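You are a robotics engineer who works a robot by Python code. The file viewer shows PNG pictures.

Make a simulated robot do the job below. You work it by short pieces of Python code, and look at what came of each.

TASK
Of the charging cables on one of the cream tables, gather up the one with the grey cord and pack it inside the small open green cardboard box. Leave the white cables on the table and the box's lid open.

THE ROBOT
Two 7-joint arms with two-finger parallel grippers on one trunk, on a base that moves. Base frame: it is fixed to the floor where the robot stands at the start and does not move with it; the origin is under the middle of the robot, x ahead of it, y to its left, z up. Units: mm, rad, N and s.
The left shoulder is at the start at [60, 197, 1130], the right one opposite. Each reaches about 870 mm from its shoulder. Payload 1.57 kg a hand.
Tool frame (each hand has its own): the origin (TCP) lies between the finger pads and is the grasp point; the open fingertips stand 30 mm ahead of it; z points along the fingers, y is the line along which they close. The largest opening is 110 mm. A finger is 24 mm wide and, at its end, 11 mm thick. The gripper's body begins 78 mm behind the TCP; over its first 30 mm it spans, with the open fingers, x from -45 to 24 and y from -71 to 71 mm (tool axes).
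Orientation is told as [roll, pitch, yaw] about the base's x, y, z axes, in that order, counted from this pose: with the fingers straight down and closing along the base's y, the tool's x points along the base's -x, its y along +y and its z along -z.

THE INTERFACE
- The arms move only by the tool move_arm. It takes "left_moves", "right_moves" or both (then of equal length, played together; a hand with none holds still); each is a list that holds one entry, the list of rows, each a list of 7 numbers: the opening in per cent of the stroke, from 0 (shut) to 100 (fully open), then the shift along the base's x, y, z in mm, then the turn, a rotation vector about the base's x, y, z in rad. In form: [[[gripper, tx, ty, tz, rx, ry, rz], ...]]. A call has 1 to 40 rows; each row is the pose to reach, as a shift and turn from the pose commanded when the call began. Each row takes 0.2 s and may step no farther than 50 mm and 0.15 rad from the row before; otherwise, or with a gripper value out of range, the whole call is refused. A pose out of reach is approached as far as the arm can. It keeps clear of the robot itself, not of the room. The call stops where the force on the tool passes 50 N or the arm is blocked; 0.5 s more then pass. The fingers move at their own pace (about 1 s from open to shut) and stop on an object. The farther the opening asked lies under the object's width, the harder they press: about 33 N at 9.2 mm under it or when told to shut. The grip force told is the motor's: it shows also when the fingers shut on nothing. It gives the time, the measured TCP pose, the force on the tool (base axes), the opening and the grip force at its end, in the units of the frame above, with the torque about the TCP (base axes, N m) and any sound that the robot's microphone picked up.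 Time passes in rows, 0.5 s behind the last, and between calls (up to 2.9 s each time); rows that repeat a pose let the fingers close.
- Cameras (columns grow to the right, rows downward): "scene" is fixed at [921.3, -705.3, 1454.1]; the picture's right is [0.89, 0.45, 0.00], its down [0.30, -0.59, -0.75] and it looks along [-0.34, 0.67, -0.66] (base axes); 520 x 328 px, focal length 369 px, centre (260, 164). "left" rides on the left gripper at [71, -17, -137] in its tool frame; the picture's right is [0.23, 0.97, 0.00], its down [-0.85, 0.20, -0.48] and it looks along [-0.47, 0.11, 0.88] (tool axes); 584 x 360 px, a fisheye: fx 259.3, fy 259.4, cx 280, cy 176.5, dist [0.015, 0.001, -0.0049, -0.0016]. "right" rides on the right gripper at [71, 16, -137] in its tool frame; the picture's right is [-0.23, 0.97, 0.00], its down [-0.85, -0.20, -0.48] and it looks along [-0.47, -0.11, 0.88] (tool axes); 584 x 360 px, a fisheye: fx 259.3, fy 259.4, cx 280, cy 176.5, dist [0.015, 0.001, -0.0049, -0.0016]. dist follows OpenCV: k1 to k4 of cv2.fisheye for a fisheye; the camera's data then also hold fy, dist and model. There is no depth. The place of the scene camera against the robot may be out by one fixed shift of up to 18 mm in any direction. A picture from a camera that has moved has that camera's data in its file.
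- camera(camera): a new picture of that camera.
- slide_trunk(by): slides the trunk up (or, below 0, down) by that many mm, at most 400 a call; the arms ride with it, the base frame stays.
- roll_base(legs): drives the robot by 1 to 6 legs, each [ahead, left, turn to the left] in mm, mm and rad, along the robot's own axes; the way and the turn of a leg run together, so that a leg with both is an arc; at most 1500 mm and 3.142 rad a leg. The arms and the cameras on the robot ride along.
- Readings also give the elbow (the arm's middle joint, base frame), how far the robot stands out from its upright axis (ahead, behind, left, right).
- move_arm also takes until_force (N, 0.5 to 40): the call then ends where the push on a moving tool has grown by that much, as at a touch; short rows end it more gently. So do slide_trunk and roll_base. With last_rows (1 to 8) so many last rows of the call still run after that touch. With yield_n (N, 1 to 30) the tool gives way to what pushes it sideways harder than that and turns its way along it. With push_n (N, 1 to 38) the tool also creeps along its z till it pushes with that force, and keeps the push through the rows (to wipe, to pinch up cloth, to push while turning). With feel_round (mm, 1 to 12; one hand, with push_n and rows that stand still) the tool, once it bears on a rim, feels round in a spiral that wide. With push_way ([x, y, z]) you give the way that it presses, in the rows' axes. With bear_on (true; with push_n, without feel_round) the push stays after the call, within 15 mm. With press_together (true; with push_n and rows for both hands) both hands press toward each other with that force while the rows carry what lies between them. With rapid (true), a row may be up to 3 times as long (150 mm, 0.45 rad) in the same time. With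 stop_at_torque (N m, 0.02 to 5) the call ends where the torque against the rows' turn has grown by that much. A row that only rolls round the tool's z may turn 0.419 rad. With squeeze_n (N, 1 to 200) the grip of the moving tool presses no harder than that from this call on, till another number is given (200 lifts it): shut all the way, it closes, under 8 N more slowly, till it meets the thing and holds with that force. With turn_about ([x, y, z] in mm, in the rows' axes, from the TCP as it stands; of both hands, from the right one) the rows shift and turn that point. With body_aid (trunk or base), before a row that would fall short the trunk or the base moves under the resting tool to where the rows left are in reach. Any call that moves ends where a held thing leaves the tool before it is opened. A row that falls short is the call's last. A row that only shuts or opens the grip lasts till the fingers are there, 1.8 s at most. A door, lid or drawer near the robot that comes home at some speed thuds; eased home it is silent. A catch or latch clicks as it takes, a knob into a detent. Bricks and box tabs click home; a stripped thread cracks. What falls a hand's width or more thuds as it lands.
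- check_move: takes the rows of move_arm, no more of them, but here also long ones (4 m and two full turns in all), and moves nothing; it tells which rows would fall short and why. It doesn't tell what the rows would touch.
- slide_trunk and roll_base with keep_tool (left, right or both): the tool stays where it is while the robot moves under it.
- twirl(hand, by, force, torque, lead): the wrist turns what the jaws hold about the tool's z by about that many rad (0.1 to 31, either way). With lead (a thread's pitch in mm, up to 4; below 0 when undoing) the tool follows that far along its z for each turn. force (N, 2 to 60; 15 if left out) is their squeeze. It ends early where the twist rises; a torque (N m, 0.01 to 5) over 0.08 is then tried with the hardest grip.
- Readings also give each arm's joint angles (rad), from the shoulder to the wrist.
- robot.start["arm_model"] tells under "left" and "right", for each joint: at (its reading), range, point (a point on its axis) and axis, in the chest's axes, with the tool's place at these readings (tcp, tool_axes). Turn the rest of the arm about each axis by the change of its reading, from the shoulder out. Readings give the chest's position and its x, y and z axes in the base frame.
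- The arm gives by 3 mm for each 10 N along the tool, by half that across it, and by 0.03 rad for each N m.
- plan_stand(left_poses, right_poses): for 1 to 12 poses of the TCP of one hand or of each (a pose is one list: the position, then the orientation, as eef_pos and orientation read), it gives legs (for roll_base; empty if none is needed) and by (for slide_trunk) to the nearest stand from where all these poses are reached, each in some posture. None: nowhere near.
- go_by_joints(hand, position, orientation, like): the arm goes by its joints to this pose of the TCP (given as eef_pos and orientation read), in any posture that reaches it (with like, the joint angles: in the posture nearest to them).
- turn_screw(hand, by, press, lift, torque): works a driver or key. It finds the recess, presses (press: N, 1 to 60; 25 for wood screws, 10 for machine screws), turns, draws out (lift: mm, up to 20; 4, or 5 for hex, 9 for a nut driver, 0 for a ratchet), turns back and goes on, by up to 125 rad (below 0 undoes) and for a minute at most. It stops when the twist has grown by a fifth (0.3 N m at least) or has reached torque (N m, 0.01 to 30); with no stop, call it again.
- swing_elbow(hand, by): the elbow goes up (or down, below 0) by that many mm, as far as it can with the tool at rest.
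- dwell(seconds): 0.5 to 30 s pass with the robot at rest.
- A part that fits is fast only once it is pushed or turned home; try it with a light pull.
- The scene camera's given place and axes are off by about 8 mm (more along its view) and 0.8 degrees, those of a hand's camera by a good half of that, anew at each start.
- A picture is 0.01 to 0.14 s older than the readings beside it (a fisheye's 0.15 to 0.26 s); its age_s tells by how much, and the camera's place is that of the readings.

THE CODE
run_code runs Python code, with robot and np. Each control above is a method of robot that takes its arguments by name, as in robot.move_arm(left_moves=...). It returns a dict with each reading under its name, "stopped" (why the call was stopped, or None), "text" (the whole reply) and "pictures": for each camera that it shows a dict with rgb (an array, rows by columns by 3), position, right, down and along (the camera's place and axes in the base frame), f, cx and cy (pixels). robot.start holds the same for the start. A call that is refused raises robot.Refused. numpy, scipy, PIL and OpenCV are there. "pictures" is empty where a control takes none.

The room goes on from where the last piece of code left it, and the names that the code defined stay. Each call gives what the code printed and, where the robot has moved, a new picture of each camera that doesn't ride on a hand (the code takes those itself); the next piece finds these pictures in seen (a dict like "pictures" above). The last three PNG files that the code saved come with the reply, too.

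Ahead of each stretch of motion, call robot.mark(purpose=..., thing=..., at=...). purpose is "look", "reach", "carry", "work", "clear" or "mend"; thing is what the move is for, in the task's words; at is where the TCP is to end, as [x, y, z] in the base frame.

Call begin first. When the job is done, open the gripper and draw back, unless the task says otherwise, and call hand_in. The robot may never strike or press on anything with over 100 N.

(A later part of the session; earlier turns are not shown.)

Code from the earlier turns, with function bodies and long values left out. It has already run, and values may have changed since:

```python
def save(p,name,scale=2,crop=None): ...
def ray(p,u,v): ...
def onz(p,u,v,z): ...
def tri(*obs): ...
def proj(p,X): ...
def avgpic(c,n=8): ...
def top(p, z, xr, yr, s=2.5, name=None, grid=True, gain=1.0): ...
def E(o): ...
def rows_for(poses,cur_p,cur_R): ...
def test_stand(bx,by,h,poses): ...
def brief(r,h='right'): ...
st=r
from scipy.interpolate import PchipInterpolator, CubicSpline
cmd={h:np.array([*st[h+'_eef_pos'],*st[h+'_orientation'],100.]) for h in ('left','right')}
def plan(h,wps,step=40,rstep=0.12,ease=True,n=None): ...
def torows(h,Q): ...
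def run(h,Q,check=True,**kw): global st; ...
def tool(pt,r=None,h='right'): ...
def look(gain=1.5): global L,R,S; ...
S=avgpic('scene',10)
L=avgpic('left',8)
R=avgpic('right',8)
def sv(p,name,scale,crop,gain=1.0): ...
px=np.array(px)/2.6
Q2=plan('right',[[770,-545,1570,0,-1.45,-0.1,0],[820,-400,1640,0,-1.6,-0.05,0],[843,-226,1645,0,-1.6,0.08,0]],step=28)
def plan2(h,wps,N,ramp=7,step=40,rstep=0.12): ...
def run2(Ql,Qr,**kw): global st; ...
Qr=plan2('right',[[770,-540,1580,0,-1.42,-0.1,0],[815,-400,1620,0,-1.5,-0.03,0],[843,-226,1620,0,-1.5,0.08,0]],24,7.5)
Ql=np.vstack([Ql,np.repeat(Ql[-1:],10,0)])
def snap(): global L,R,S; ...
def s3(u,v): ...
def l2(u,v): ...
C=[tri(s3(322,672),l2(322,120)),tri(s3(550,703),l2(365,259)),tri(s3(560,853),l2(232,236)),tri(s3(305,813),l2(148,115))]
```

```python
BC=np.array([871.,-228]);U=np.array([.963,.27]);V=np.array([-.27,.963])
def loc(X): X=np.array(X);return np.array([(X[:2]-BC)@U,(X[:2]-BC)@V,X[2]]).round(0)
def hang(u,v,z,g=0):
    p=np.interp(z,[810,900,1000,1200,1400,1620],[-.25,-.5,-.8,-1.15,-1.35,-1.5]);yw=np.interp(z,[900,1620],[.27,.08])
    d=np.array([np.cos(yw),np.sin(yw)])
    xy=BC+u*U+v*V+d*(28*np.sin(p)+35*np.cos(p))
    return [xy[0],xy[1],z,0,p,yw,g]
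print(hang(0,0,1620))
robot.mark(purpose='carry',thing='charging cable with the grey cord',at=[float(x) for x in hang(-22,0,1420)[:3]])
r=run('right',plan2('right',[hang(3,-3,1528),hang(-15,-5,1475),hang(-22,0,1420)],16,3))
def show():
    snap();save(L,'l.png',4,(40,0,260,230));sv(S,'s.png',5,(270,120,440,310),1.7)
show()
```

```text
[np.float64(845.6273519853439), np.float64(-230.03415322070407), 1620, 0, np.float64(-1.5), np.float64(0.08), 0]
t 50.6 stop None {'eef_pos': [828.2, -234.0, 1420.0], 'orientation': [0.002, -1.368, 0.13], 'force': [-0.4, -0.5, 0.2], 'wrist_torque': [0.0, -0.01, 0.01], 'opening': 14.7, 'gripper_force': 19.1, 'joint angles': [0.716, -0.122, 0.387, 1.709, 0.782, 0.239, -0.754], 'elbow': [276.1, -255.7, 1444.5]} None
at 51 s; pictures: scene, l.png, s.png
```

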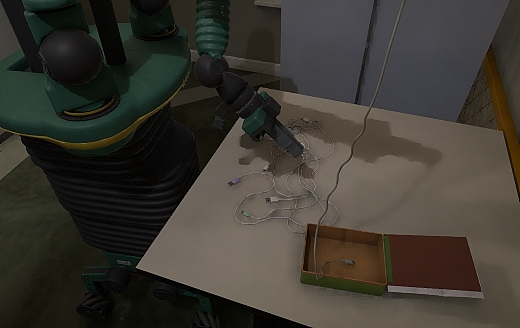

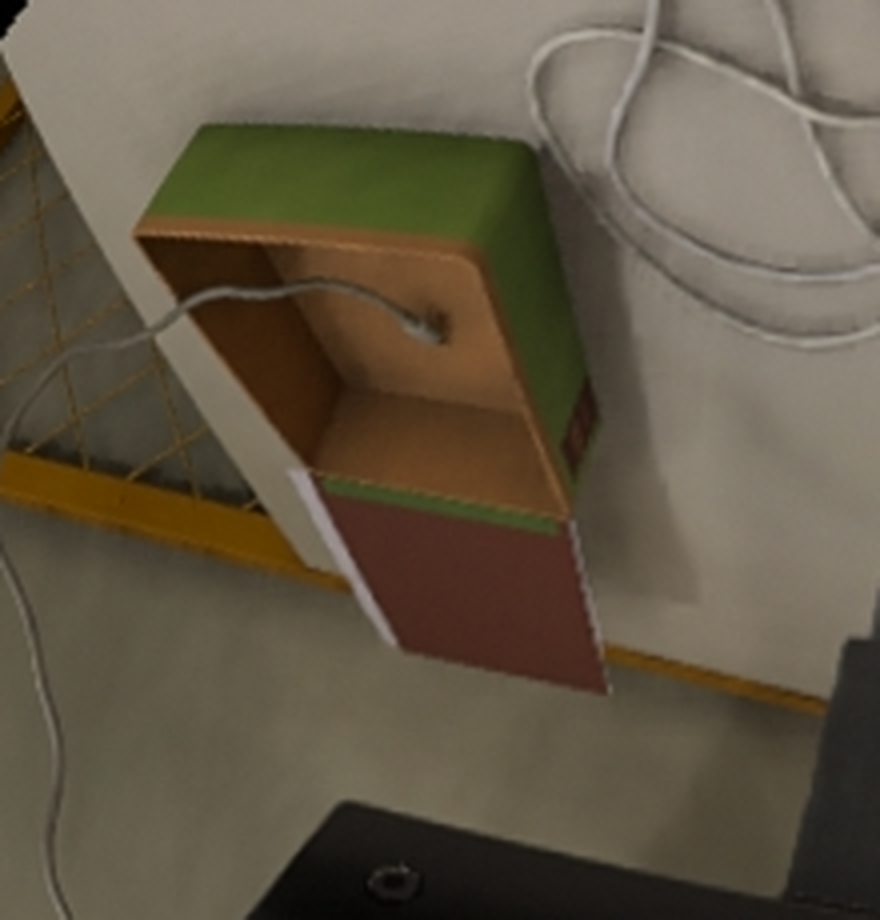

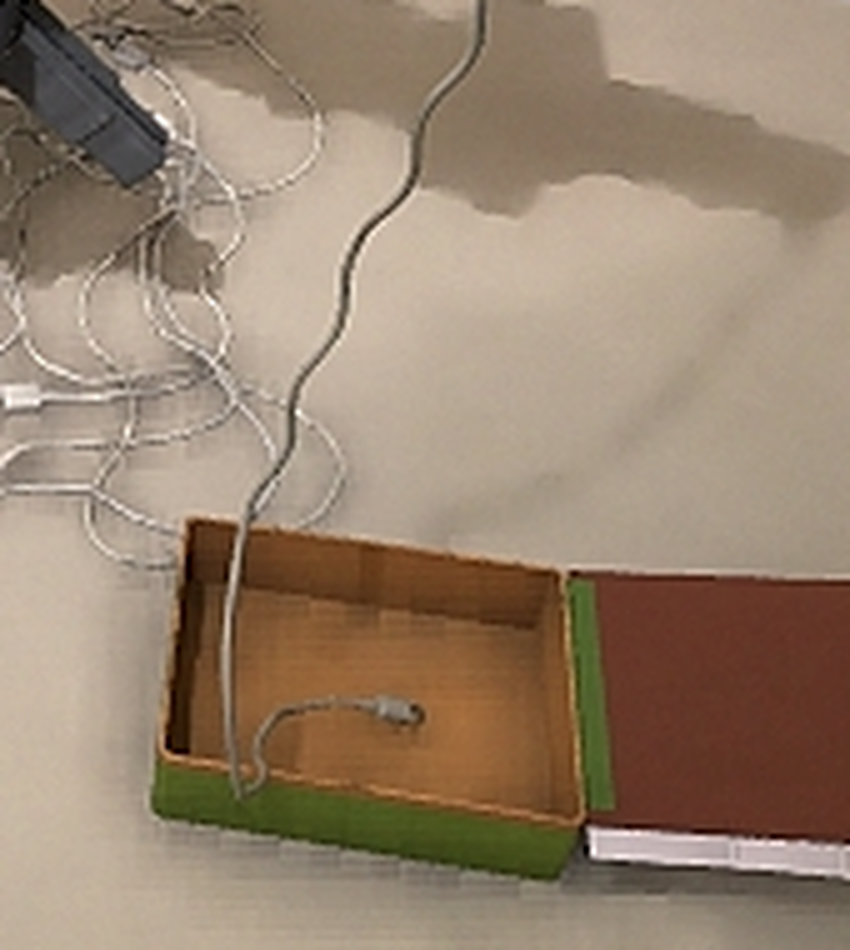

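```python
def cord3d(pa,A,pb,B):
    # A,B polylines in pixels; for each vertex of A list the matches on B
    B=np.array(B,float);Bd=np.vstack([np.linspace(a,b,20,endpoint=False) for a,b in zip(B[:-1],B[1:])])
    rb=np.array([ray(pb,*q)[1] for q in Bd]);ob=np.array(pb['position'],float)
    out=[]
    for a in A:
        oa,da=ray(pa,*a);n=np.cross(da,ob-oa);n/=np.linalg.norm(n);e=rb@n
        idx=np.where(e[:-1]*e[1:]<=0)[0]
        if len(idx)==0: idx=[np.argmin(abs(e))]
        m=[tri((pa,*a),(pb,*Bd[i])) for i in idx];out.append(m[0][0])
        print([(x[0].round(0).tolist(),loc(x[0]).tolist(),float(x[1][0])) for x in m])
    return np.array(out)
def un(pts,s,o): return (np.array(pts,float)+.5)/s-.5+o
A=un([(440,335),(385,302),(325,285),(262,294),(205,295),(150,333),(70,355),(25,405),(2,470),(12,590),(40,680),(58,770),(52,850),(65,915)],4,(40,0))
B=un([(420,716),(385,707),(335,701),(285,712),(260,745),(262,780),(240,797),(228,750),(227,650),(238,560),(250,505),(285,460),(295,390),(340,325),(352,250),(410,185),(422,120),(475,55),(482,0)],5,(270,120))
X=cord3d(L,A,S,B);print(np.cumsum(np.linalg.norm(np.diff(X,axis=0),axis=1)).round())
look();save(L,'l.png',2);sv(S,'s.png',3,(200,0,520,328),1.6)
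import importlib.util;print([m for m in ('numba','matplotlib') if importlib.util.find_spec(m)])
```

```text
[([888.0, -218.0, 780.0], [19.0, 5.0, 780.0], 0.1), ([805.0, -200.0, 826.0], [-56.0, 45.0, 826.0], 0.0)]
[([859.0, -235.0, 790.0], [-13.0, -4.0, 790.0], 0.1), ([810.0, -221.0, 817.0], [-57.0, 23.0, 817.0], 0.5)]
[([846.0, -253.0, 798.0], [-31.0, -17.0, 798.0], 0.2), ([816.0, -242.0, 815.0], [-57.0, 1.0, 815.0], 0.2)]
[([845.0, -272.0, 808.0], [-37.0, -35.0, 808.0], 0.3), ([823.0, -263.0, 819.0], [-56.0, -21.0, 819.0], 0.6)]
[([848.0, -292.0, 812.0], [-39.0, -56.0, 812.0], 0.1), ([830.0, -284.0, 820.0], [-54.0, -43.0, 820.0], 0.3)]
[([852.0, -306.0, 828.0], [-40.0, -70.0, 828.0], 0.1), ([833.0, -297.0, 836.0], [-55.0, -56.0, 836.0], 0.1)]
[([848.0, -328.0, 845.0], [-49.0, -90.0, 845.0], 1.1)]
[([851.0, -339.0, 863.0], [-49.0, -101.0, 863.0], 0.1)]
[([857.0, -340.0, 884.0], [-44.0, -105.0, 884.0], 0.1), ([841.0, -331.0, 888.0], [-57.0, -91.0, 888.0], 0.4)]
[([870.0, -326.0, 916.0], [-28.0, -94.0, 916.0], 0.1), ([829.0, -303.0, 922.0], [-61.0, -61.0, 922.0], 0.3)]
[([824.0, -282.0, 944.0], [-60.0, -39.0, 944.0], 0.4)]
[([831.0, -271.0, 964.0], [-50.0, -31.0, 964.0], 0.1)]
[([830.0, -266.0, 985.0], [-50.0, -26.0, 985.0], 0.0)]
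[([832.0, -259.0, 1000.0], [-46.0, -20.0, 1000.0], 0.6)]
[ 34.  58.  79. 101. 122. 150. 172. 193. 231. 300. 324. 345. 362.]
[]
at 51 s; pictures: l.png, s.png
```

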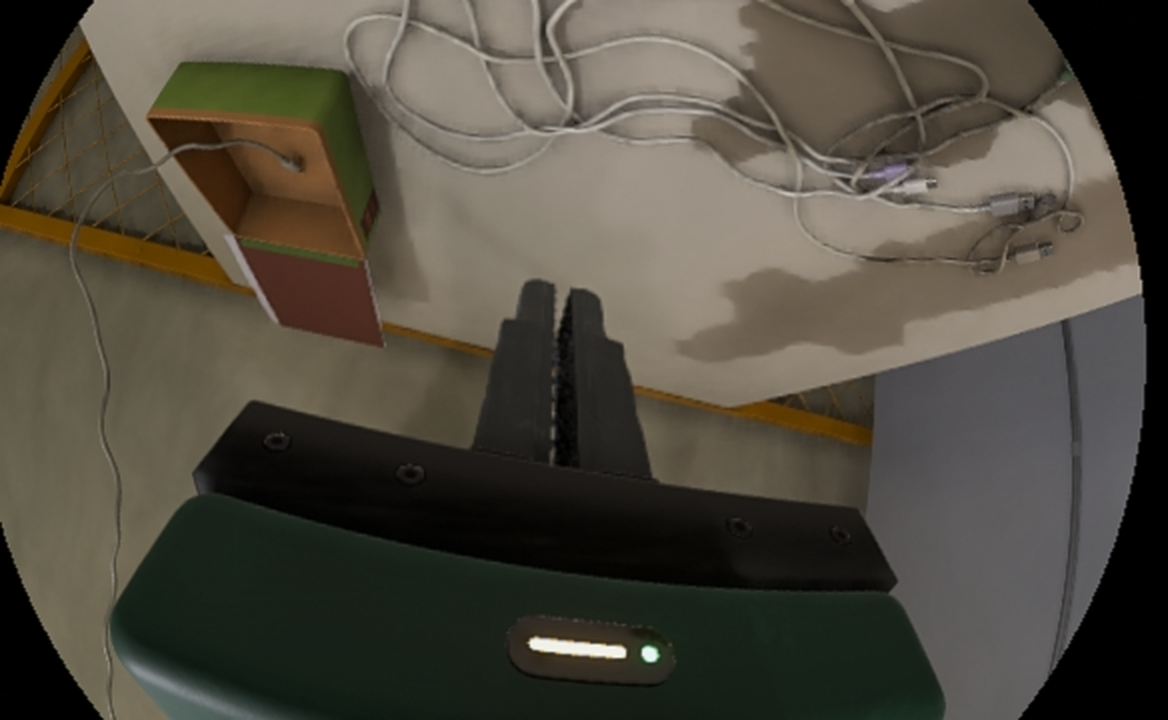

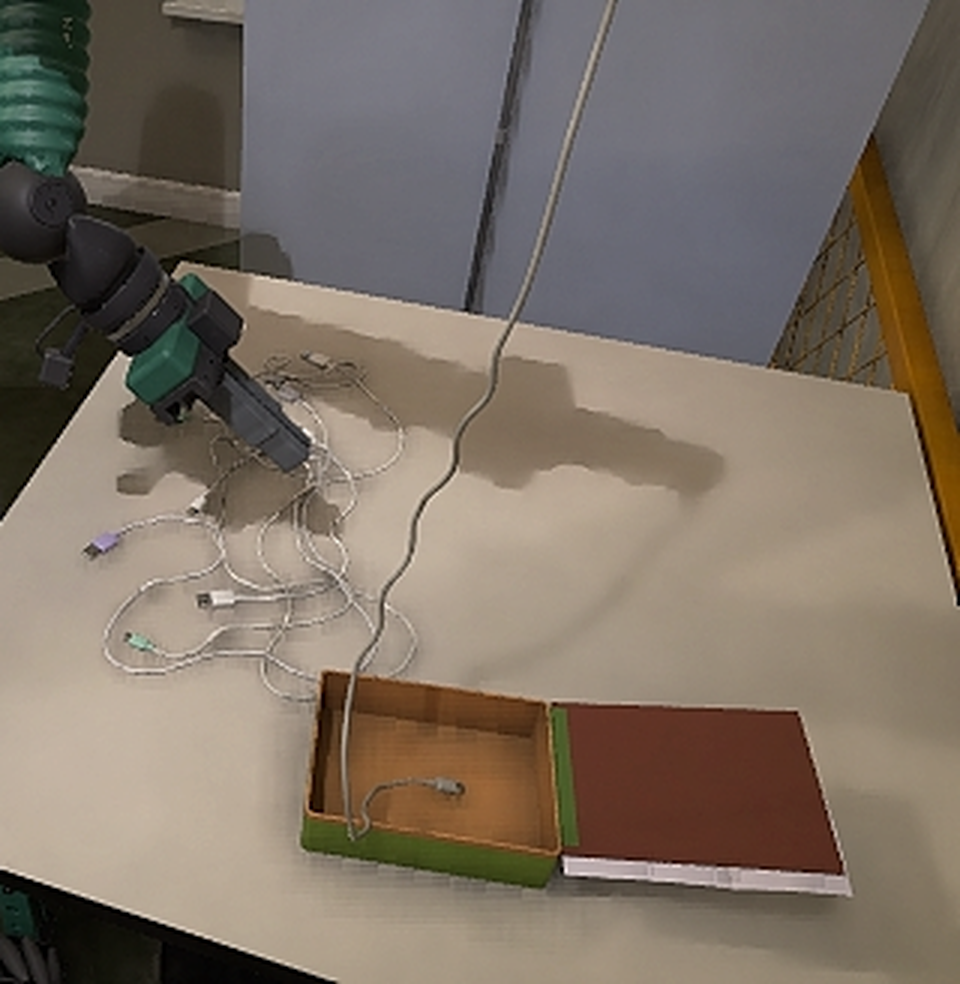

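```python
robot.mark(purpose='reach',thing='charging cable with the grey cord',at=[702,-293,922])
r=robot.roll_base(legs=[[0,-123,-0.17]],keep_tool='right');st=r;print(r['text'])
for h,g in (('left',3),('right',0)): cmd[h]=np.array([*r[h+'_eef_pos'],*r[h+'_orientation'],g])
snap();save(L,'l.png',2);sv(S,'s.png',3,(200,0,520,328),1.6)
```

```text
time_s: 53.8
left_eef_pos: [696.8, -207.1, 921.7]
left_orientation: [0.001, -0.797, 0.196]
left_force: [-0.4, 0.1, 0.3]
left_wrist_torque: [-0.01, 0.03, 0.01]
left_opening: 4.6
left_gripper_force: 0.1
left_joint angles: [-0.379, 0.86, 0.675, 1.866, -1.836, 0.991, 2.244]
left_elbow: [447.4, -33.7, 1315.5]
right_eef_pos: [828.0, -232.8, 1420.5]
right_orientation: [-0.031, -1.372, 0.163]
right_force: [0.0, -0.3, 0.5]
right_wrist_torque: [0.02, -0.02, -0.04]
right_opening: 14.7
right_gripper_force: 19.2
right_joint angles: [1.175, -0.19, 1.077, 1.674, 0.361, 0.19, -0.206]
right_elbow: [282.5, -298.8, 1438.7]
trunk travel left (down, up): [-626.0, 364.0]
robot x, y, heading: [179.0, -168.9, 0.202]
stands out: [654.0, 332.0, 293.0, 293.0]
chest position: [183.1, -170.4, 1129.9]
chest axes: [[0.98, 0.1987, -0.0018], [-0.1987, 0.9801, 0.0008], [0.0019, -0.0004, 1.0]]
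cut short: leg 1
at 54 s; pictures: scene, l.png, s.png
```

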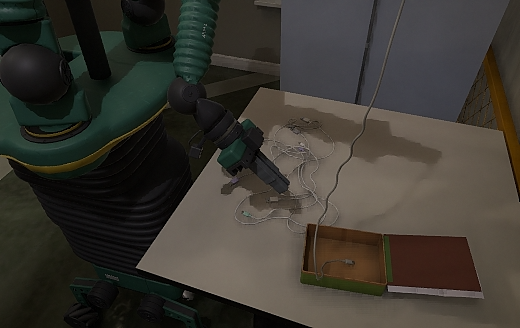

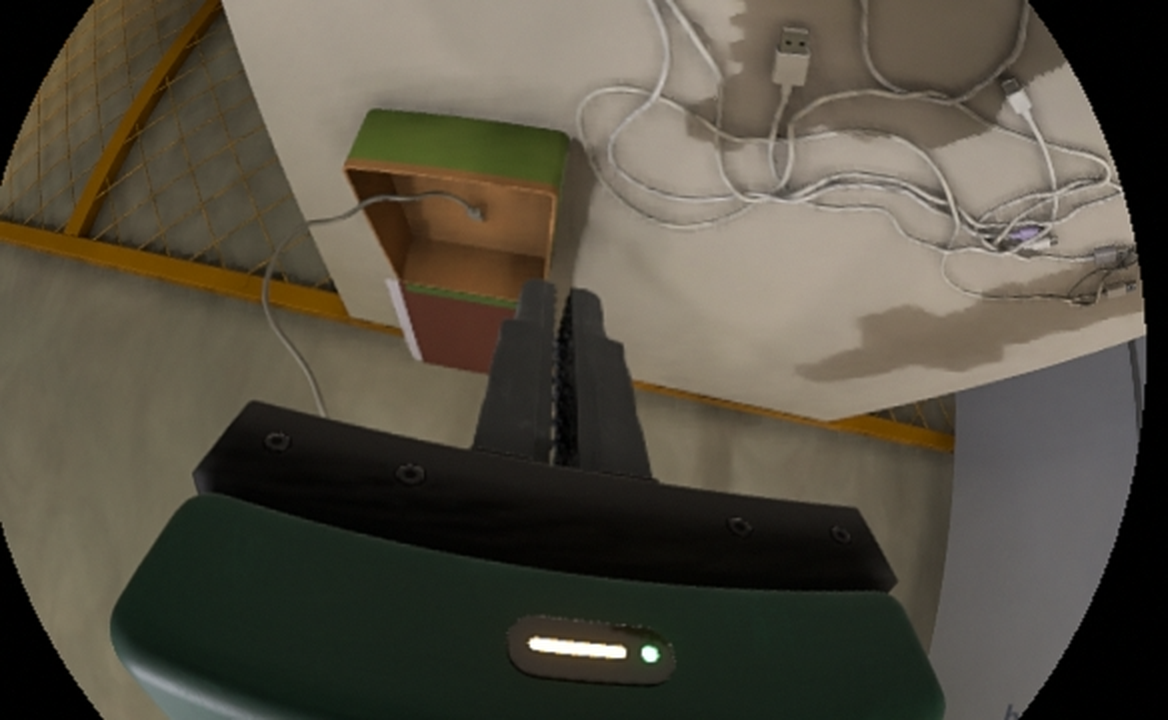

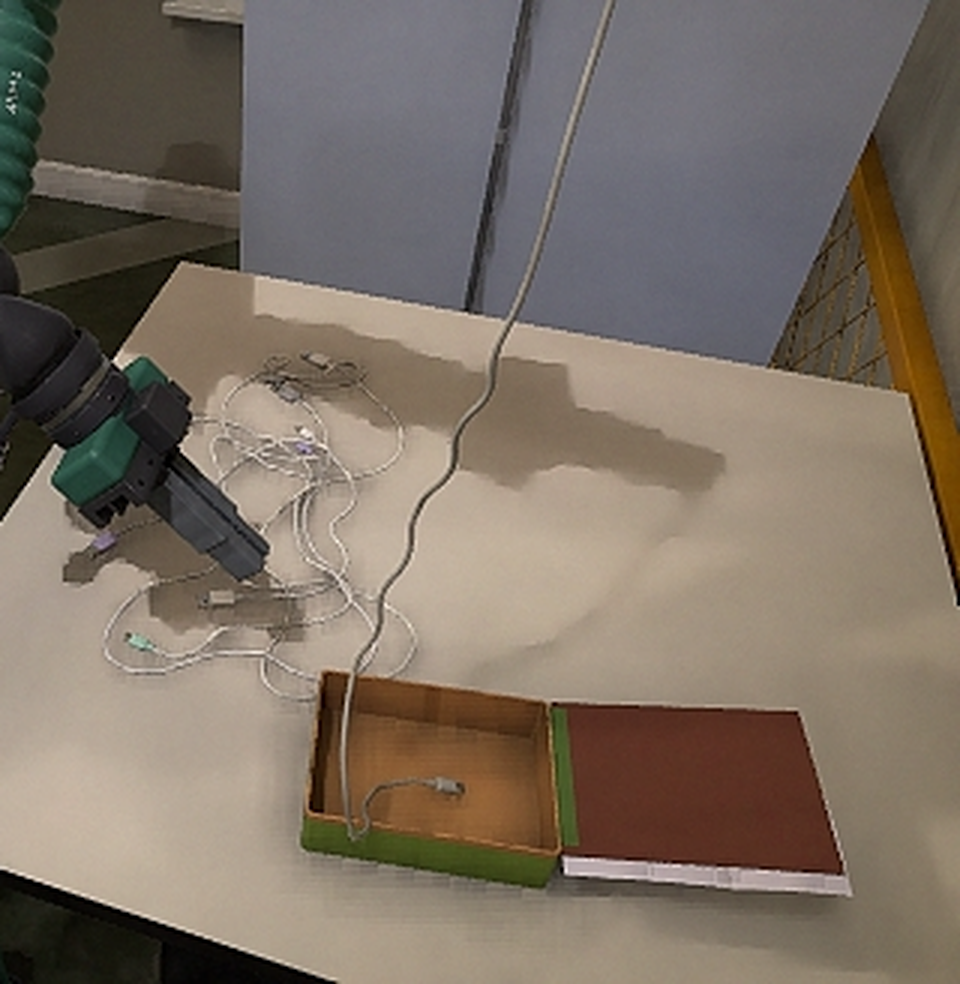

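```python
def gp(X,p,yw,g,roll=0,d=15):
    z=E([roll,p,yw]).apply([0,0,-1.]);return [*(np.array(X,float)-d*z),roll,p,yw,g]
def W(u,v,z): return np.array([*(BC+u*U+v*V),z])
wp=[gp([775,-263,950],-.85,-.2,45),gp([828,-277,952],-.85,-.25,40)]
fut=[gp(W(-30,5,900),-.85,-.1,0),gp(W(10,20,840),-.8,0.1,0),gp(W(35,10,795),-.8,0.1,0)]
print(robot.check_move(left_moves=torows('left',np.array(wp+fut)))['text'])
robot.mark(purpose='reach',thing='charging cable with the grey cord',at=[float(x) for x in wp[-1][:3]])
r=run('left',plan('left',wp,step=30))
snap();save(L,'l.png',2);sv(S,'s.png',4,(220,100,440,320),1.6)
```

```text
every row is in reach
t 56.0 stop None {'eef_pos': [817.5, -275.3, 963.1], 'orientation': [0.001, -0.846, -0.249], 'force': [-0.7, 0.1, 0.3], 'wrist_torque': [-0.01, 0.0, -0.02], 'opening': 44.0, 'gripper_force': 0.1, 'joint angles': [-0.342, 0.962, 0.632, 1.452, -1.826, 0.555, 1.635], 'elbow': [465.1, -25.2, 1286.6]} None
at 56 s; pictures: scene, l.png, s.png
```

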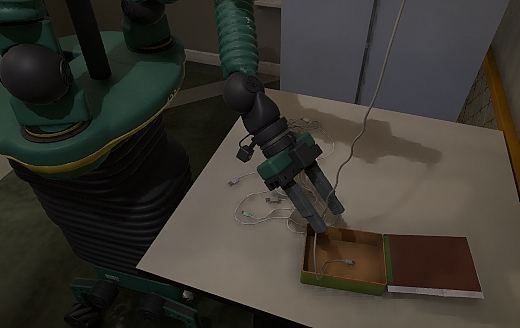

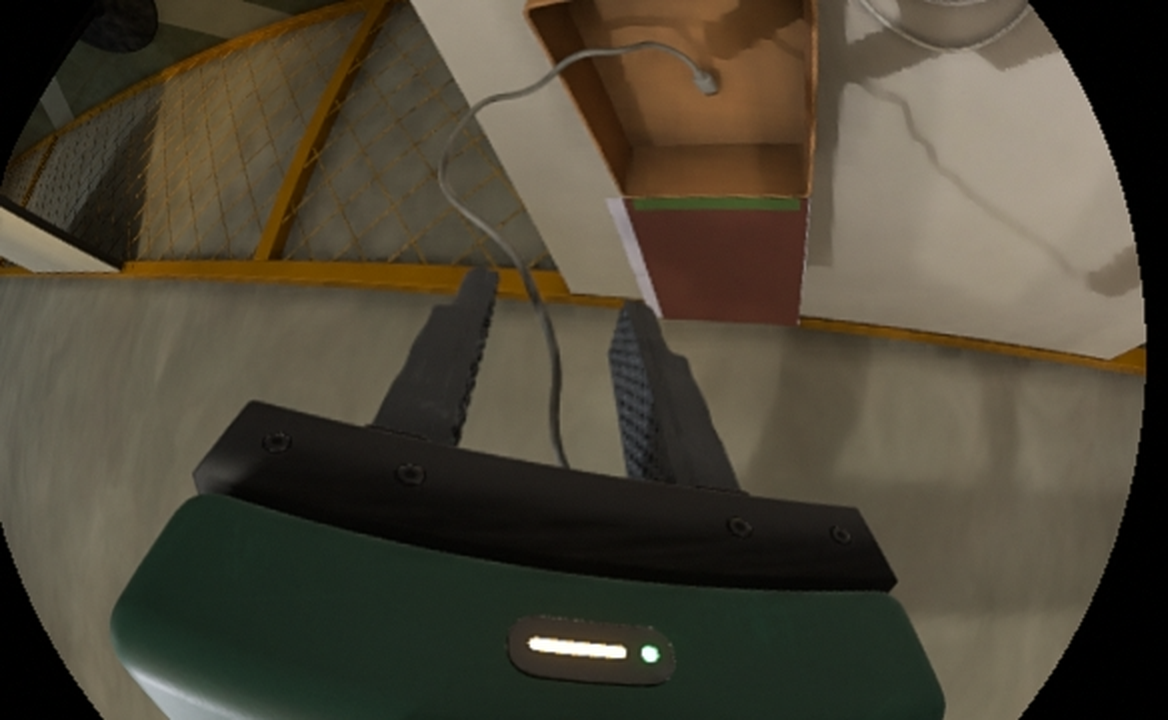

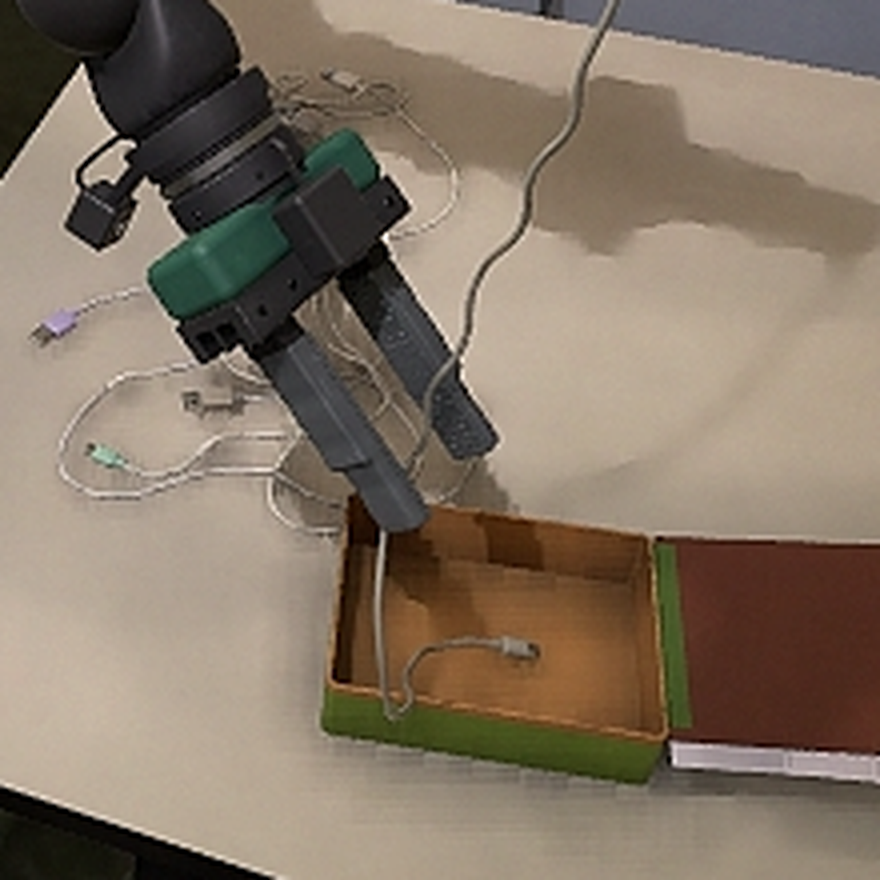

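```python
robot.mark(purpose='work',thing='charging cable with the grey cord',at=[float(x) for x in gp(W(-10,25,915),-.85,0.1,0)[:3]])
q=cmd['left'].copy();q[6]=0
r=run('left',np.array([q]),squeeze_n=20,check=False)
N=8
r=run2(plan2('left',[gp(W(-30,5,945),-.85,-.05,0),gp(W(-10,25,915),-.85,0.1,0)],N,2),plan2('right',[hang(0,15,1375)],N,2))
def show():
    snap();save(L,'l.png',2);sv(S,'s.png',4,(220,100,440,320),1.6)
show()
```

```text
t 58.5 stop None {'eef_pos': [817.7, -275.2, 962.8], 'orientation': [-0.005, -0.851, -0.245], 'force': [0.4, -0.7, 0.0], 'mean force': [-0.11, -0.25, 0.03], 'wrist_torque': [0.02, 0.0, 0.01], 'opening': 2.5, 'gripper_force': 21.0, 'joint angles': [-0.34, 0.96, 0.63, 1.457, -1.843, 0.55, 1.656], 'elbow': [465.1, -25.2, 1286.6]} None
t 61.2 stop None {'eef_pos': [841.9, -208.1, 927.1], 'orientation': [0.001, -0.848, 0.103], 'force': [1.0, 0.1, -0.3], 'wrist_torque': [0.03, 0.02, -0.02], 'opening': 2.5, 'gripper_force': 20.4, 'joint angles': [-0.386, 1.061, 0.552, 1.344, -1.785, 0.754, 1.833], 'elbow': [480.0, -33.9, 1255.0]} None
t 61.2 stop None {'eef_pos': [849.0, -218.5, 1375.4], 'orientation': [0.002, -1.324, 0.146], 'force': [0.2, 0.4, -0.6], 'wrist_torque': [-0.02, -0.06, 0.01], 'opening': 14.7, 'gripper_force': 19.4, 'joint angles': [1.553, -0.154, 1.506, 1.703, 0.276, 0.124, -0.126], 'elbow': [304.6, -298.3, 1438.1]} None
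at 61 s; pictures: scene, l.png, s.png
```

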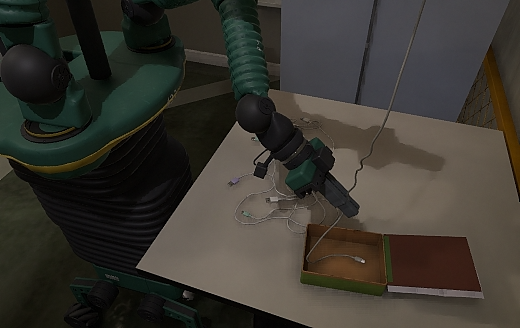

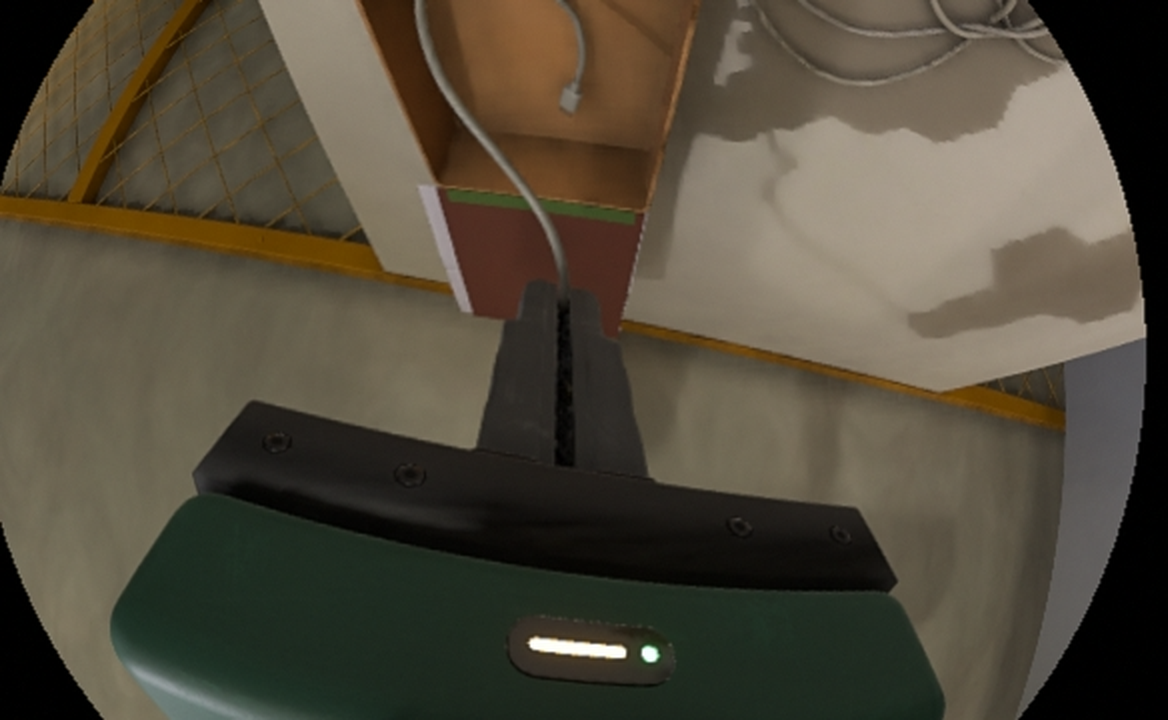

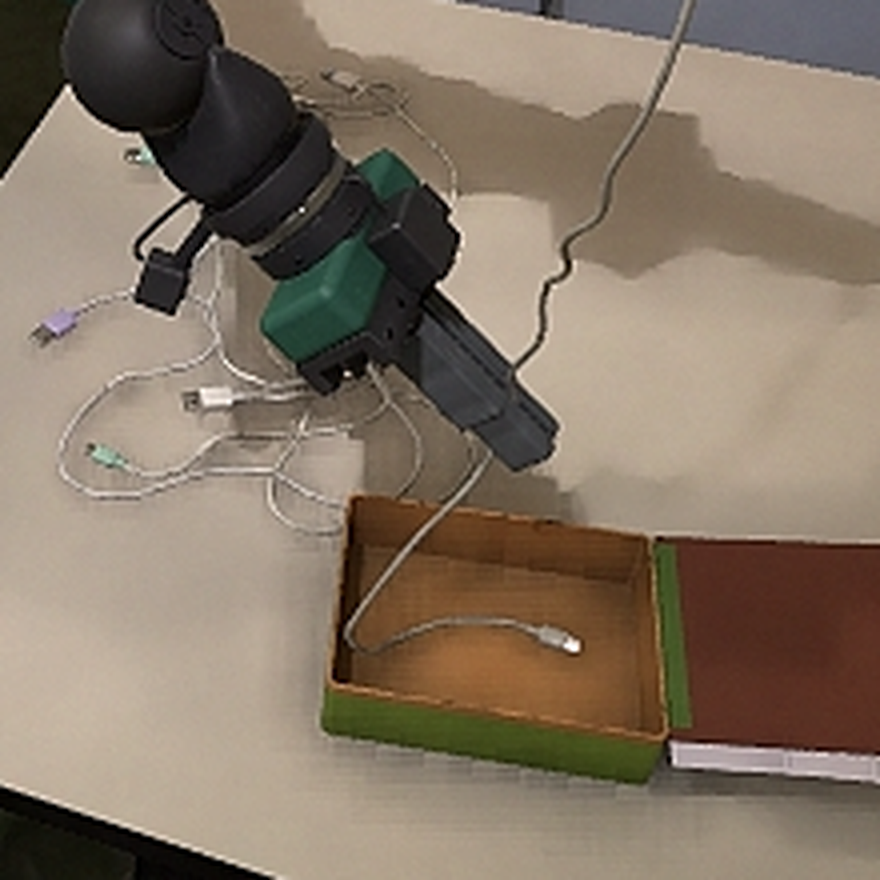

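```python
robot.mark(purpose='work',thing='charging cable with the grey cord',at=[float(x) for x in gp(W(40,0,800),-.8,0.15,0)[:3]])
N=10
r=run2(plan2('left',[gp(W(15,15,862),-.83,.13,0),gp(W(40,0,800),-.8,0.15,0)],N,2),plan2('right',[hang(25,5,1256)],N,2))
show()
```

```text
t 65.3 stop None {'eef_pos': [900.5, -219.4, 812.0], 'orientation': [0.007, -0.802, 0.148], 'force': [0.0, -0.2, 0.0], 'wrist_torque': [-0.01, -0.01, 0.0], 'opening': 2.5, 'gripper_force': 20.3, 'joint angles': [-0.452, 1.606, 0.845, 0.63, -1.873, 0.81, 1.452], 'elbow': [497.7, -68.2, 1094.4]} None
t 65.3 stop None {'eef_pos': [879.4, -221.8, 1255.1], 'orientation': [-0.001, -1.206, 0.182], 'force': [0.0, -0.1, -0.4], 'wrist_torque': [-0.01, -0.01, 0.0], 'opening': 14.7, 'gripper_force': 18.9, 'joint angles': [2.253, -0.267, 2.149, 1.805, 1.848, 0.145, -1.667], 'elbow': [353.3, -276.7, 1425.9]} None
at 66 s; pictures: scene, l.png, s.png
```

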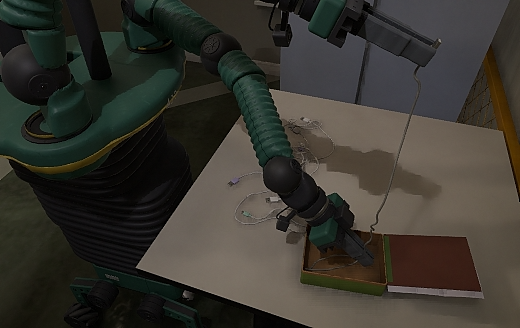

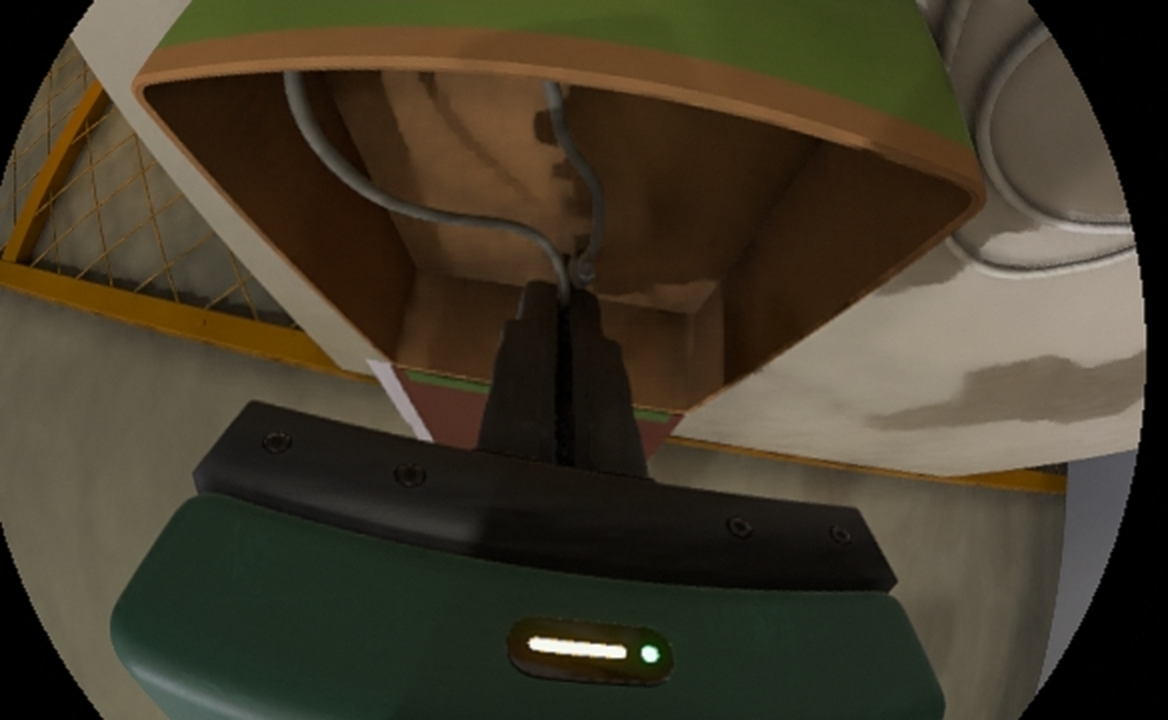

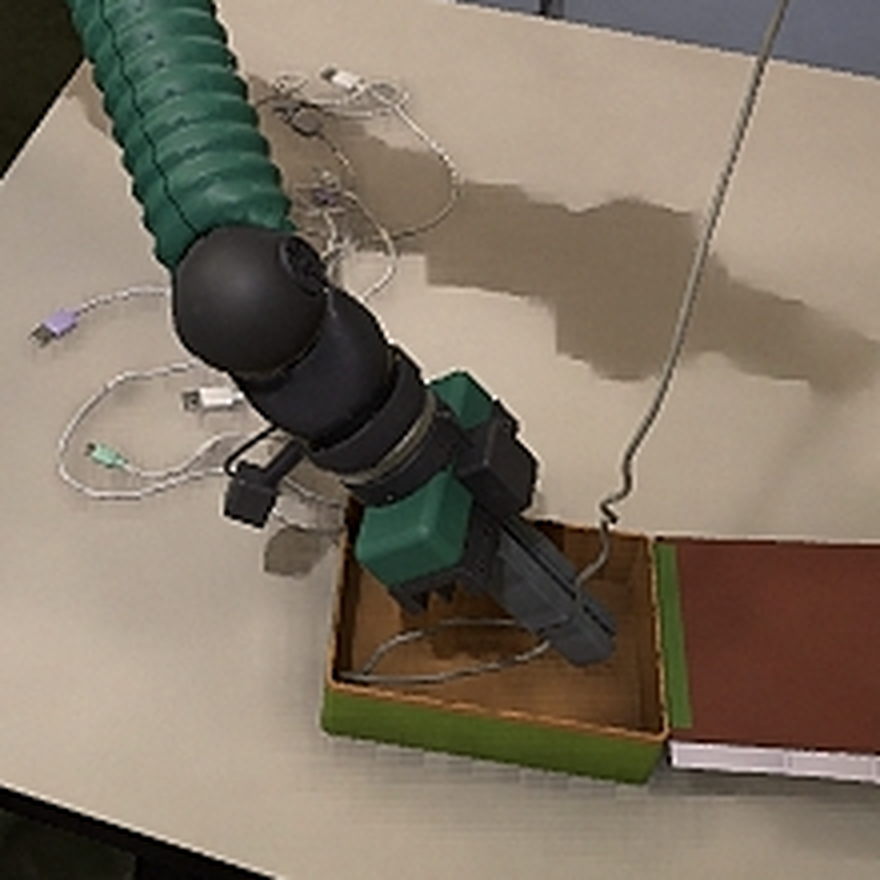

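```python
print(robot.check_move(right_moves=torows('right',np.array([hang(0,0,1170),hang(-20,0,1080)])))['text'])
tgt=gp(W(42,0,955),-.8,0.0,42)
robot.mark(purpose='reach',thing='charging cable with the grey cord',at=[float(x) for x in tgt[:3]])
q=cmd['left'].copy();q[6]=42
Q=plan2('left',[tgt],8,2);Q[:,6]=42
r=run('left',np.vstack([q,Q]))
show()
```

```text
right hand would fall short: row 1, 2 (row 1: the arm would meet the robot's body; short by 87.0 mm and 0.105 rad; another posture of the arm reaches the last pose; with body_aid the robot looks for a place from which the rows are in reach)
t 68.1 stop None {'eef_pos': [898.9, -217.2, 965.3], 'orientation': [0.0, -0.799, -0.001], 'force': [-0.5, -0.8, 0.0], 'wrist_torque': [0.0, 0.0, 0.0], 'opening': 45.9, 'gripper_force': 0.0, 'joint angles': [-0.253, 1.251, 0.948, 0.991, -1.735, 0.848, 1.255], 'elbow': [499.1, -8.6, 1206.6]} None
at 69 s; pictures: scene, l.png, s.png
```

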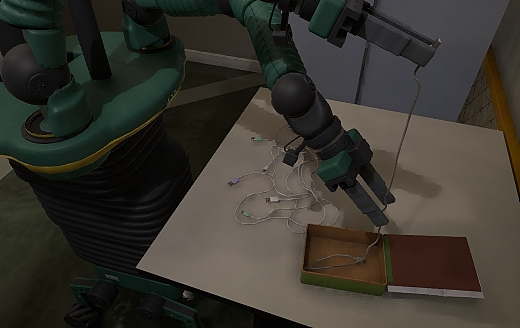

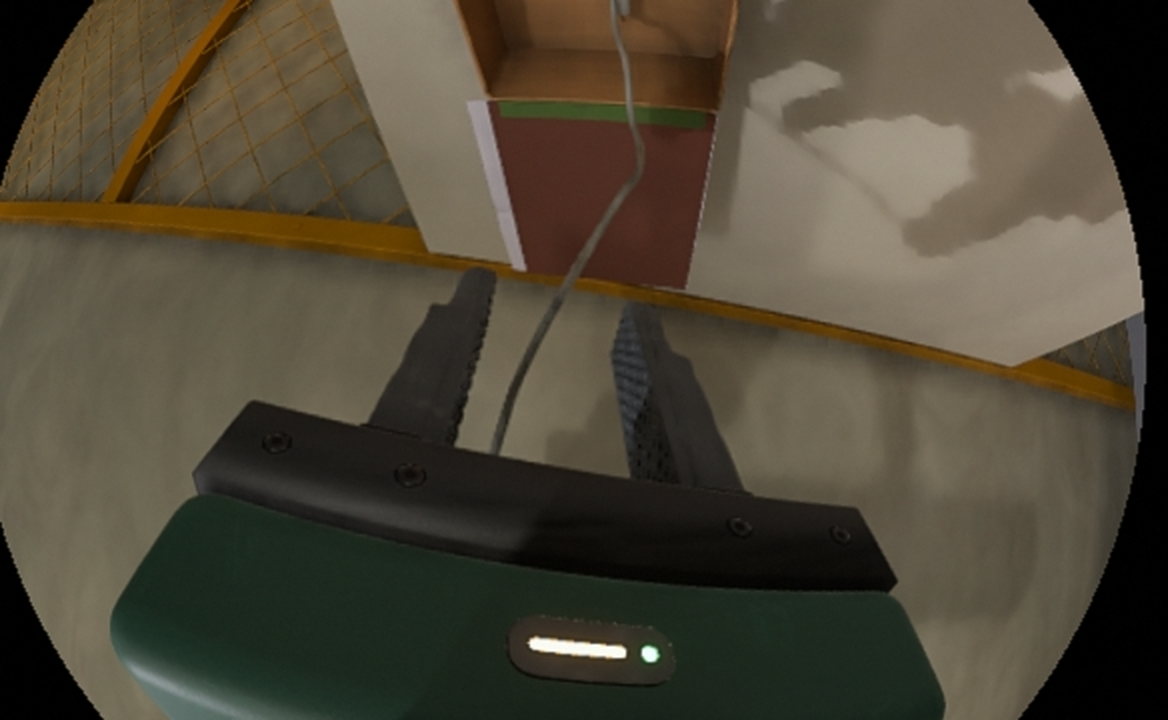

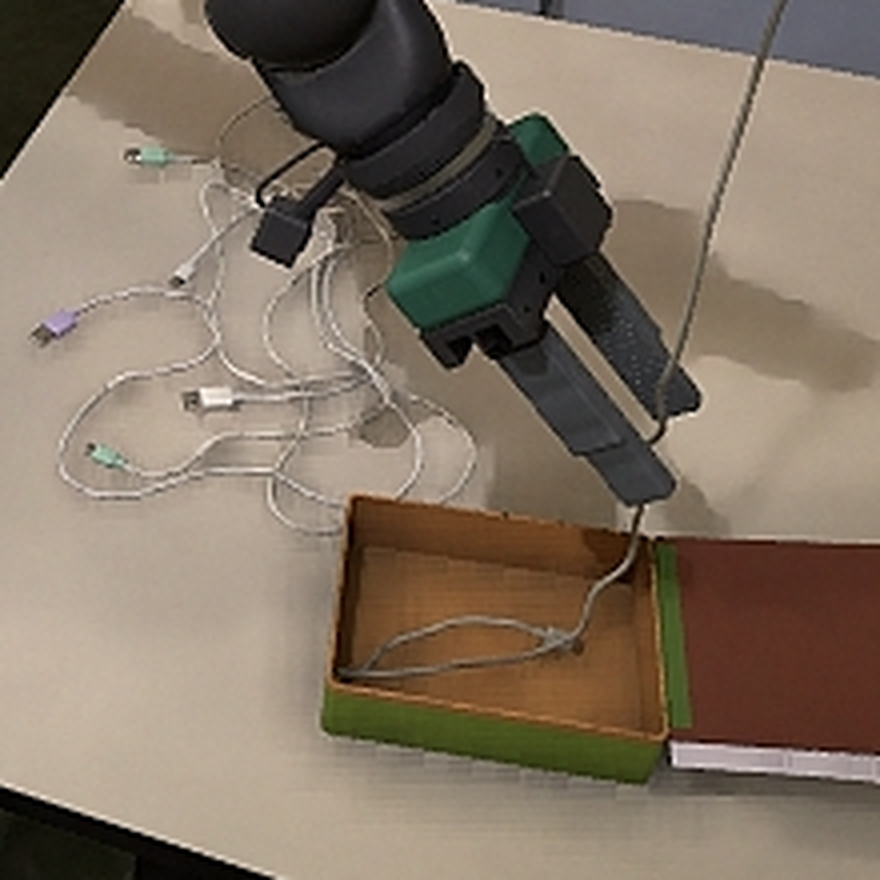

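```python
A=un([(612,2),(619,40),(628,80),(631,120),(640,155),(630,185),(605,220),(580,265),(555,305),(530,350),(510,400),(497,450)],2,(0,0))
B=un([(338,673),(420,671),(500,660),(550,650),(575,635),(588,610),(596,585),(625,567),(637,535),(638,505),(645,460),(660,428),(664,385),(680,340),(700,260),(730,150),(780,0)],4,(220,100))
X=cord3d(L,A,S,B);print(np.cumsum(np.linalg.norm(np.diff(X,axis=0),axis=1)).round())
print(tool([0,0,15],h='left'),tool([0,0,30],h='left'))
print([( (proj(S,tool(p,h='left'))[0]+.5-[220,100])*4).round() for p in ([12,23,30],[-12,23,30],[-12,-23,30],[12,-34,30])])
print([( (proj(L,tool(p,h='left'))[0]+.5)*2).round() for p in ([12,23,30],[-12,23,30],[12,-23,30])])
print(tri((L,*un([(612,352)],2,(0,0))[0]),(S,*un([(700,402)],4,(220,100))[0])),tool([-12,23,30],h='left'))
```

```text
[([903.0, -219.0, 793.0], [33.0, -0.0, 793.0], 0.3)]
[([912.0, -212.0, 810.0], [44.0, 5.0, 810.0], 0.1)]
[([914.0, -205.0, 834.0], [47.0, 11.0, 834.0], 0.3)]
[([923.0, -200.0, 849.0], [58.0, 13.0, 849.0], 0.3)]
[([924.0, -193.0, 867.0], [61.0, 19.0, 867.0], 0.0)]
[([922.0, -196.0, 886.0], [58.0, 17.0, 886.0], 0.0)]
[([920.0, -205.0, 906.0], [54.0, 9.0, 906.0], 0.5)]
[([919.0, -212.0, 928.0], [50.0, 3.0, 928.0], 0.2)]
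[([918.0, -218.0, 945.0], [48.0, -3.0, 945.0], 0.4)]
[([918.0, -224.0, 963.0], [46.0, -8.0, 963.0], 0.3)]
[([919.0, -227.0, 980.0], [46.0, -12.0, 980.0], 0.3)]
[([916.0, -228.0, 998.0], [44.0, -12.0, 998.0], 0.2)]
[ 21.  46.  65.  84. 103. 124. 148. 166. 185. 203. 220.]
[ 909.64988001 -217.21074988  954.83864425] [ 920.39976002 -217.22149977  944.37728849]
[array([641., 439.]), array([686., 426.]), array([663., 497.]), array([610., 526.])]
[array([629., 288.]), array([611., 348.]), array([498., 260.])]
(array([ 931.1, -189.3,  957.7]), [np.float64(5.3), np.float64(5.3)]) [ 928.79184043 -194.22988035  952.9771968 ]
at 69 s; pictures: none, as the robot has not moved
```

```python
def hang2(u,v,z,p,yw,g=0):
    d=np.array([np.cos(yw),np.sin(yw)])
    xy=BC+u*U+v*V+d*(28*np.sin(p)+35*np.cos(p))
    return [xy[0],xy[1],z,0,p,yw,g]
N=12
for yw in (0.5,0.7):
    Ql=plan2('left',[gp(W(18,12,895),-.8,-.05,0),gp(W(-22,22,803),-.8,-0.05,0)],N,2)
    Qr=plan2('right',[hang2(15,0,1194,-1.15,(yw+.2)/2),hang2(-20,0,1103,-1.0,yw)],N,2)
    print(yw,robot.check_move(left_moves=torows('left',Ql),right_moves=torows('right',Qr))['text'])
```

```text
0.5 right hand would fall short: row 2, 3, 4, 5, 6, 7, 8, 9, 10, 11, 12 (row 2: the arm would meet the robot's body; short by 15.0 mm and 0.052 rad; the last pose is in reach with the trunk moved by -50.0 mm; with body_aid the robot looks for a place from which the rows are in reach)
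0.7 right hand would fall short: row 2, 3, 4, 5, 6, 7, 8, 9, 10, 11, 12 (row 2: the arm would meet the robot's body; short by 9.0 mm and 0.052 rad; the last pose is in reach with the trunk moved by -50.0 mm; with body_aid the robot looks for a place from which the rows are in reach)
at 69 s; pictures: scene
```

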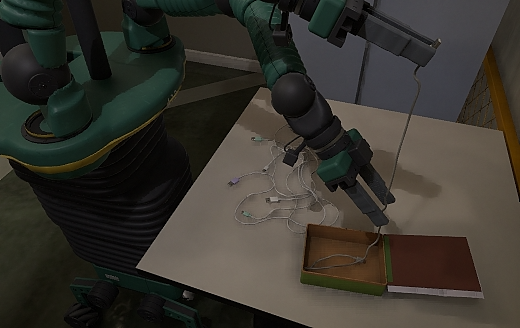

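```python
c0=cmd['right'].copy();print(c0)
def chk(wps,h='right'):
    print(np.round(wps[-1],2),robot.check_move(**{h+'_moves':torows(h,plan2(h,wps,12,1))})['text'][:230])
chk([c0+[0,-120,-150,0,0.2,0,0]])
chk([c0+[0,0,-20,0,0,0,0]])
chk([c0+[0,0,-60,0,0.3,0,0]])
chk([c0+[0,-30,0,0,0.1,0.5,0]])
chk([c0+[0,-30,-10,0,0.1,0.5,0],c0+[-30,-50,-150,0,0.2,0.6,0]])
chk([c0+[0,-30,-30,0,0.3,0.4,0],c0+[-30,-50,-150,0,0.4,0.7,0]])
```

```text
[ 8.80265388e+02 -2.18829430e+02  1.25600000e+03  0.00000000e+00
 -1.20600000e+00  1.76055556e-01  0.00000000e+00]
[ 8.8027e+02 -3.3883e+02  1.1060e+03  0.0000e+00 -1.0100e+00  1.8000e-01
  0.0000e+00] right hand would fall short: row 1, 2, 3, 4, 5, 6, 7, 8, 9, 10, 11, 12 (row 1: the arm would meet the robot's body; short by 7.0 mm and 0.0 rad; another posture of the arm reaches the last pose; with body_aid the robot looks for a
[ 8.8027e+02 -2.1883e+02  1.2360e+03  0.0000e+00 -1.2100e+00  1.8000e-01
  0.0000e+00] right hand would fall short: row 3, 4, 5, 6, 7, 8, 9, 10, 11, 12 (row 3: the arm would meet the robot's body; short by 4.0 mm and 0.0 rad; another posture of the arm reaches the last pose; with body_aid the robot looks for a place
[ 8.8027e+02 -2.1883e+02  1.1960e+03  0.0000e+00 -9.1000e-01  1.8000e-01
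  0.0000e+00] right hand would fall short: row 2, 3, 4, 5, 6, 7, 8, 9, 10, 11, 12 (row 2: the arm would meet the robot's body; short by 7.0 mm and 0.035 rad; another posture of the arm reaches the last pose; with body_aid the robot looks for a 
[ 8.8027e+02 -2.4883e+02  1.2560e+03  0.0000e+00 -1.1100e+00  6.8000e-01
  0.0000e+00] right hand would fall short: row 3, 4, 5, 6, 7, 8, 9, 10, 11, 12 (row 3: the arm would meet the robot's body; short by 6.0 mm and 0.087 rad; another posture of the arm reaches the last pose; with body_aid the robot looks for a pla
[ 8.5027e+02 -2.6883e+02  1.1060e+03  0.0000e+00 -1.0100e+00  7.8000e-01
  0.0000e+00] right hand would fall short: row 2, 3, 4, 5, 6, 7, 8, 9, 10, 11, 12 (row 2: the arm would meet the robot's body; short by 7.0 mm and 0.14 rad; another posture of the arm reaches the last pose; with body_aid the robot looks for a p
[ 8.5027e+02 -2.6883e+02  1.1060e+03  0.0000e+00 -8.1000e-01  8.8000e-01
  0.0000e+00] right hand would fall short: row 2, 3, 4, 5, 6, 7, 8, 9, 10, 11, 12 (row 2: the arm would meet the robot's body; short by 7.0 mm and 0.105 rad; another posture of the arm reaches the last pose; with body_aid the robot looks for a
at 69 s; pictures: scene
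```

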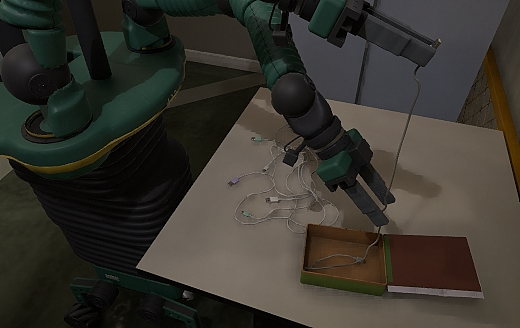

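```python
chk([c0+[0,-60,0,0,0.0,0,0]])
chk([c0+[0,0,0,0,0.3,0,0]])
chk([c0+[0,0,30,0,0.0,0,0]])
chk([c0+[10,-50,0,0,0.3,0.4,0]])
chk([c0+[10,-50,0,0,0.3,0.4,0],c0+[-30,-50,-150,0,0.35,0.55,0]])
```

```text
[ 8.8027e+02 -2.7883e+02  1.2560e+03  0.0000e+00 -1.2100e+00  1.8000e-01
  0.0000e+00] every row is in reach
[ 8.8027e+02 -2.1883e+02  1.2560e+03  0.0000e+00 -9.1000e-01  1.8000e-01
  0.0000e+00] right hand would fall short: row 4, 5, 6, 7, 8, 9, 10, 11, 12 (row 4: the arm would meet the robot's body; short by 0.0 mm and 0.07 rad; another posture of the arm reaches the last pose; with body_aid the robot looks for a place f
[ 8.8027e+02 -2.1883e+02  1.2860e+03  0.0000e+00 -1.2100e+00  1.8000e-01
  0.0000e+00] every row is in reach
[ 8.9027e+02 -2.6883e+02  1.2560e+03  0.0000e+00 -9.1000e-01  5.8000e-01
  0.0000e+00] right hand would fall short: row 2, 3, 4, 5, 6, 7, 8, 9, 10, 11, 12 (row 2: the arm would meet the robot's body; short by 6.0 mm and 0.052 rad; another posture of the arm reaches the last pose; with body_aid the robot looks for a 
[ 8.5027e+02 -2.6883e+02  1.1060e+03  0.0000e+00 -8.6000e-01  7.3000e-01
  0.0000e+00] right hand would fall short: row 1, 2, 3, 4, 5, 6, 7, 8, 9, 10, 11, 12 (row 1: the arm would meet the robot's body; short by 6.0 mm and 0.052 rad; another posture of the arm reaches the last pose; with body_aid the robot looks for
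at 69 s; pictures: scene
```

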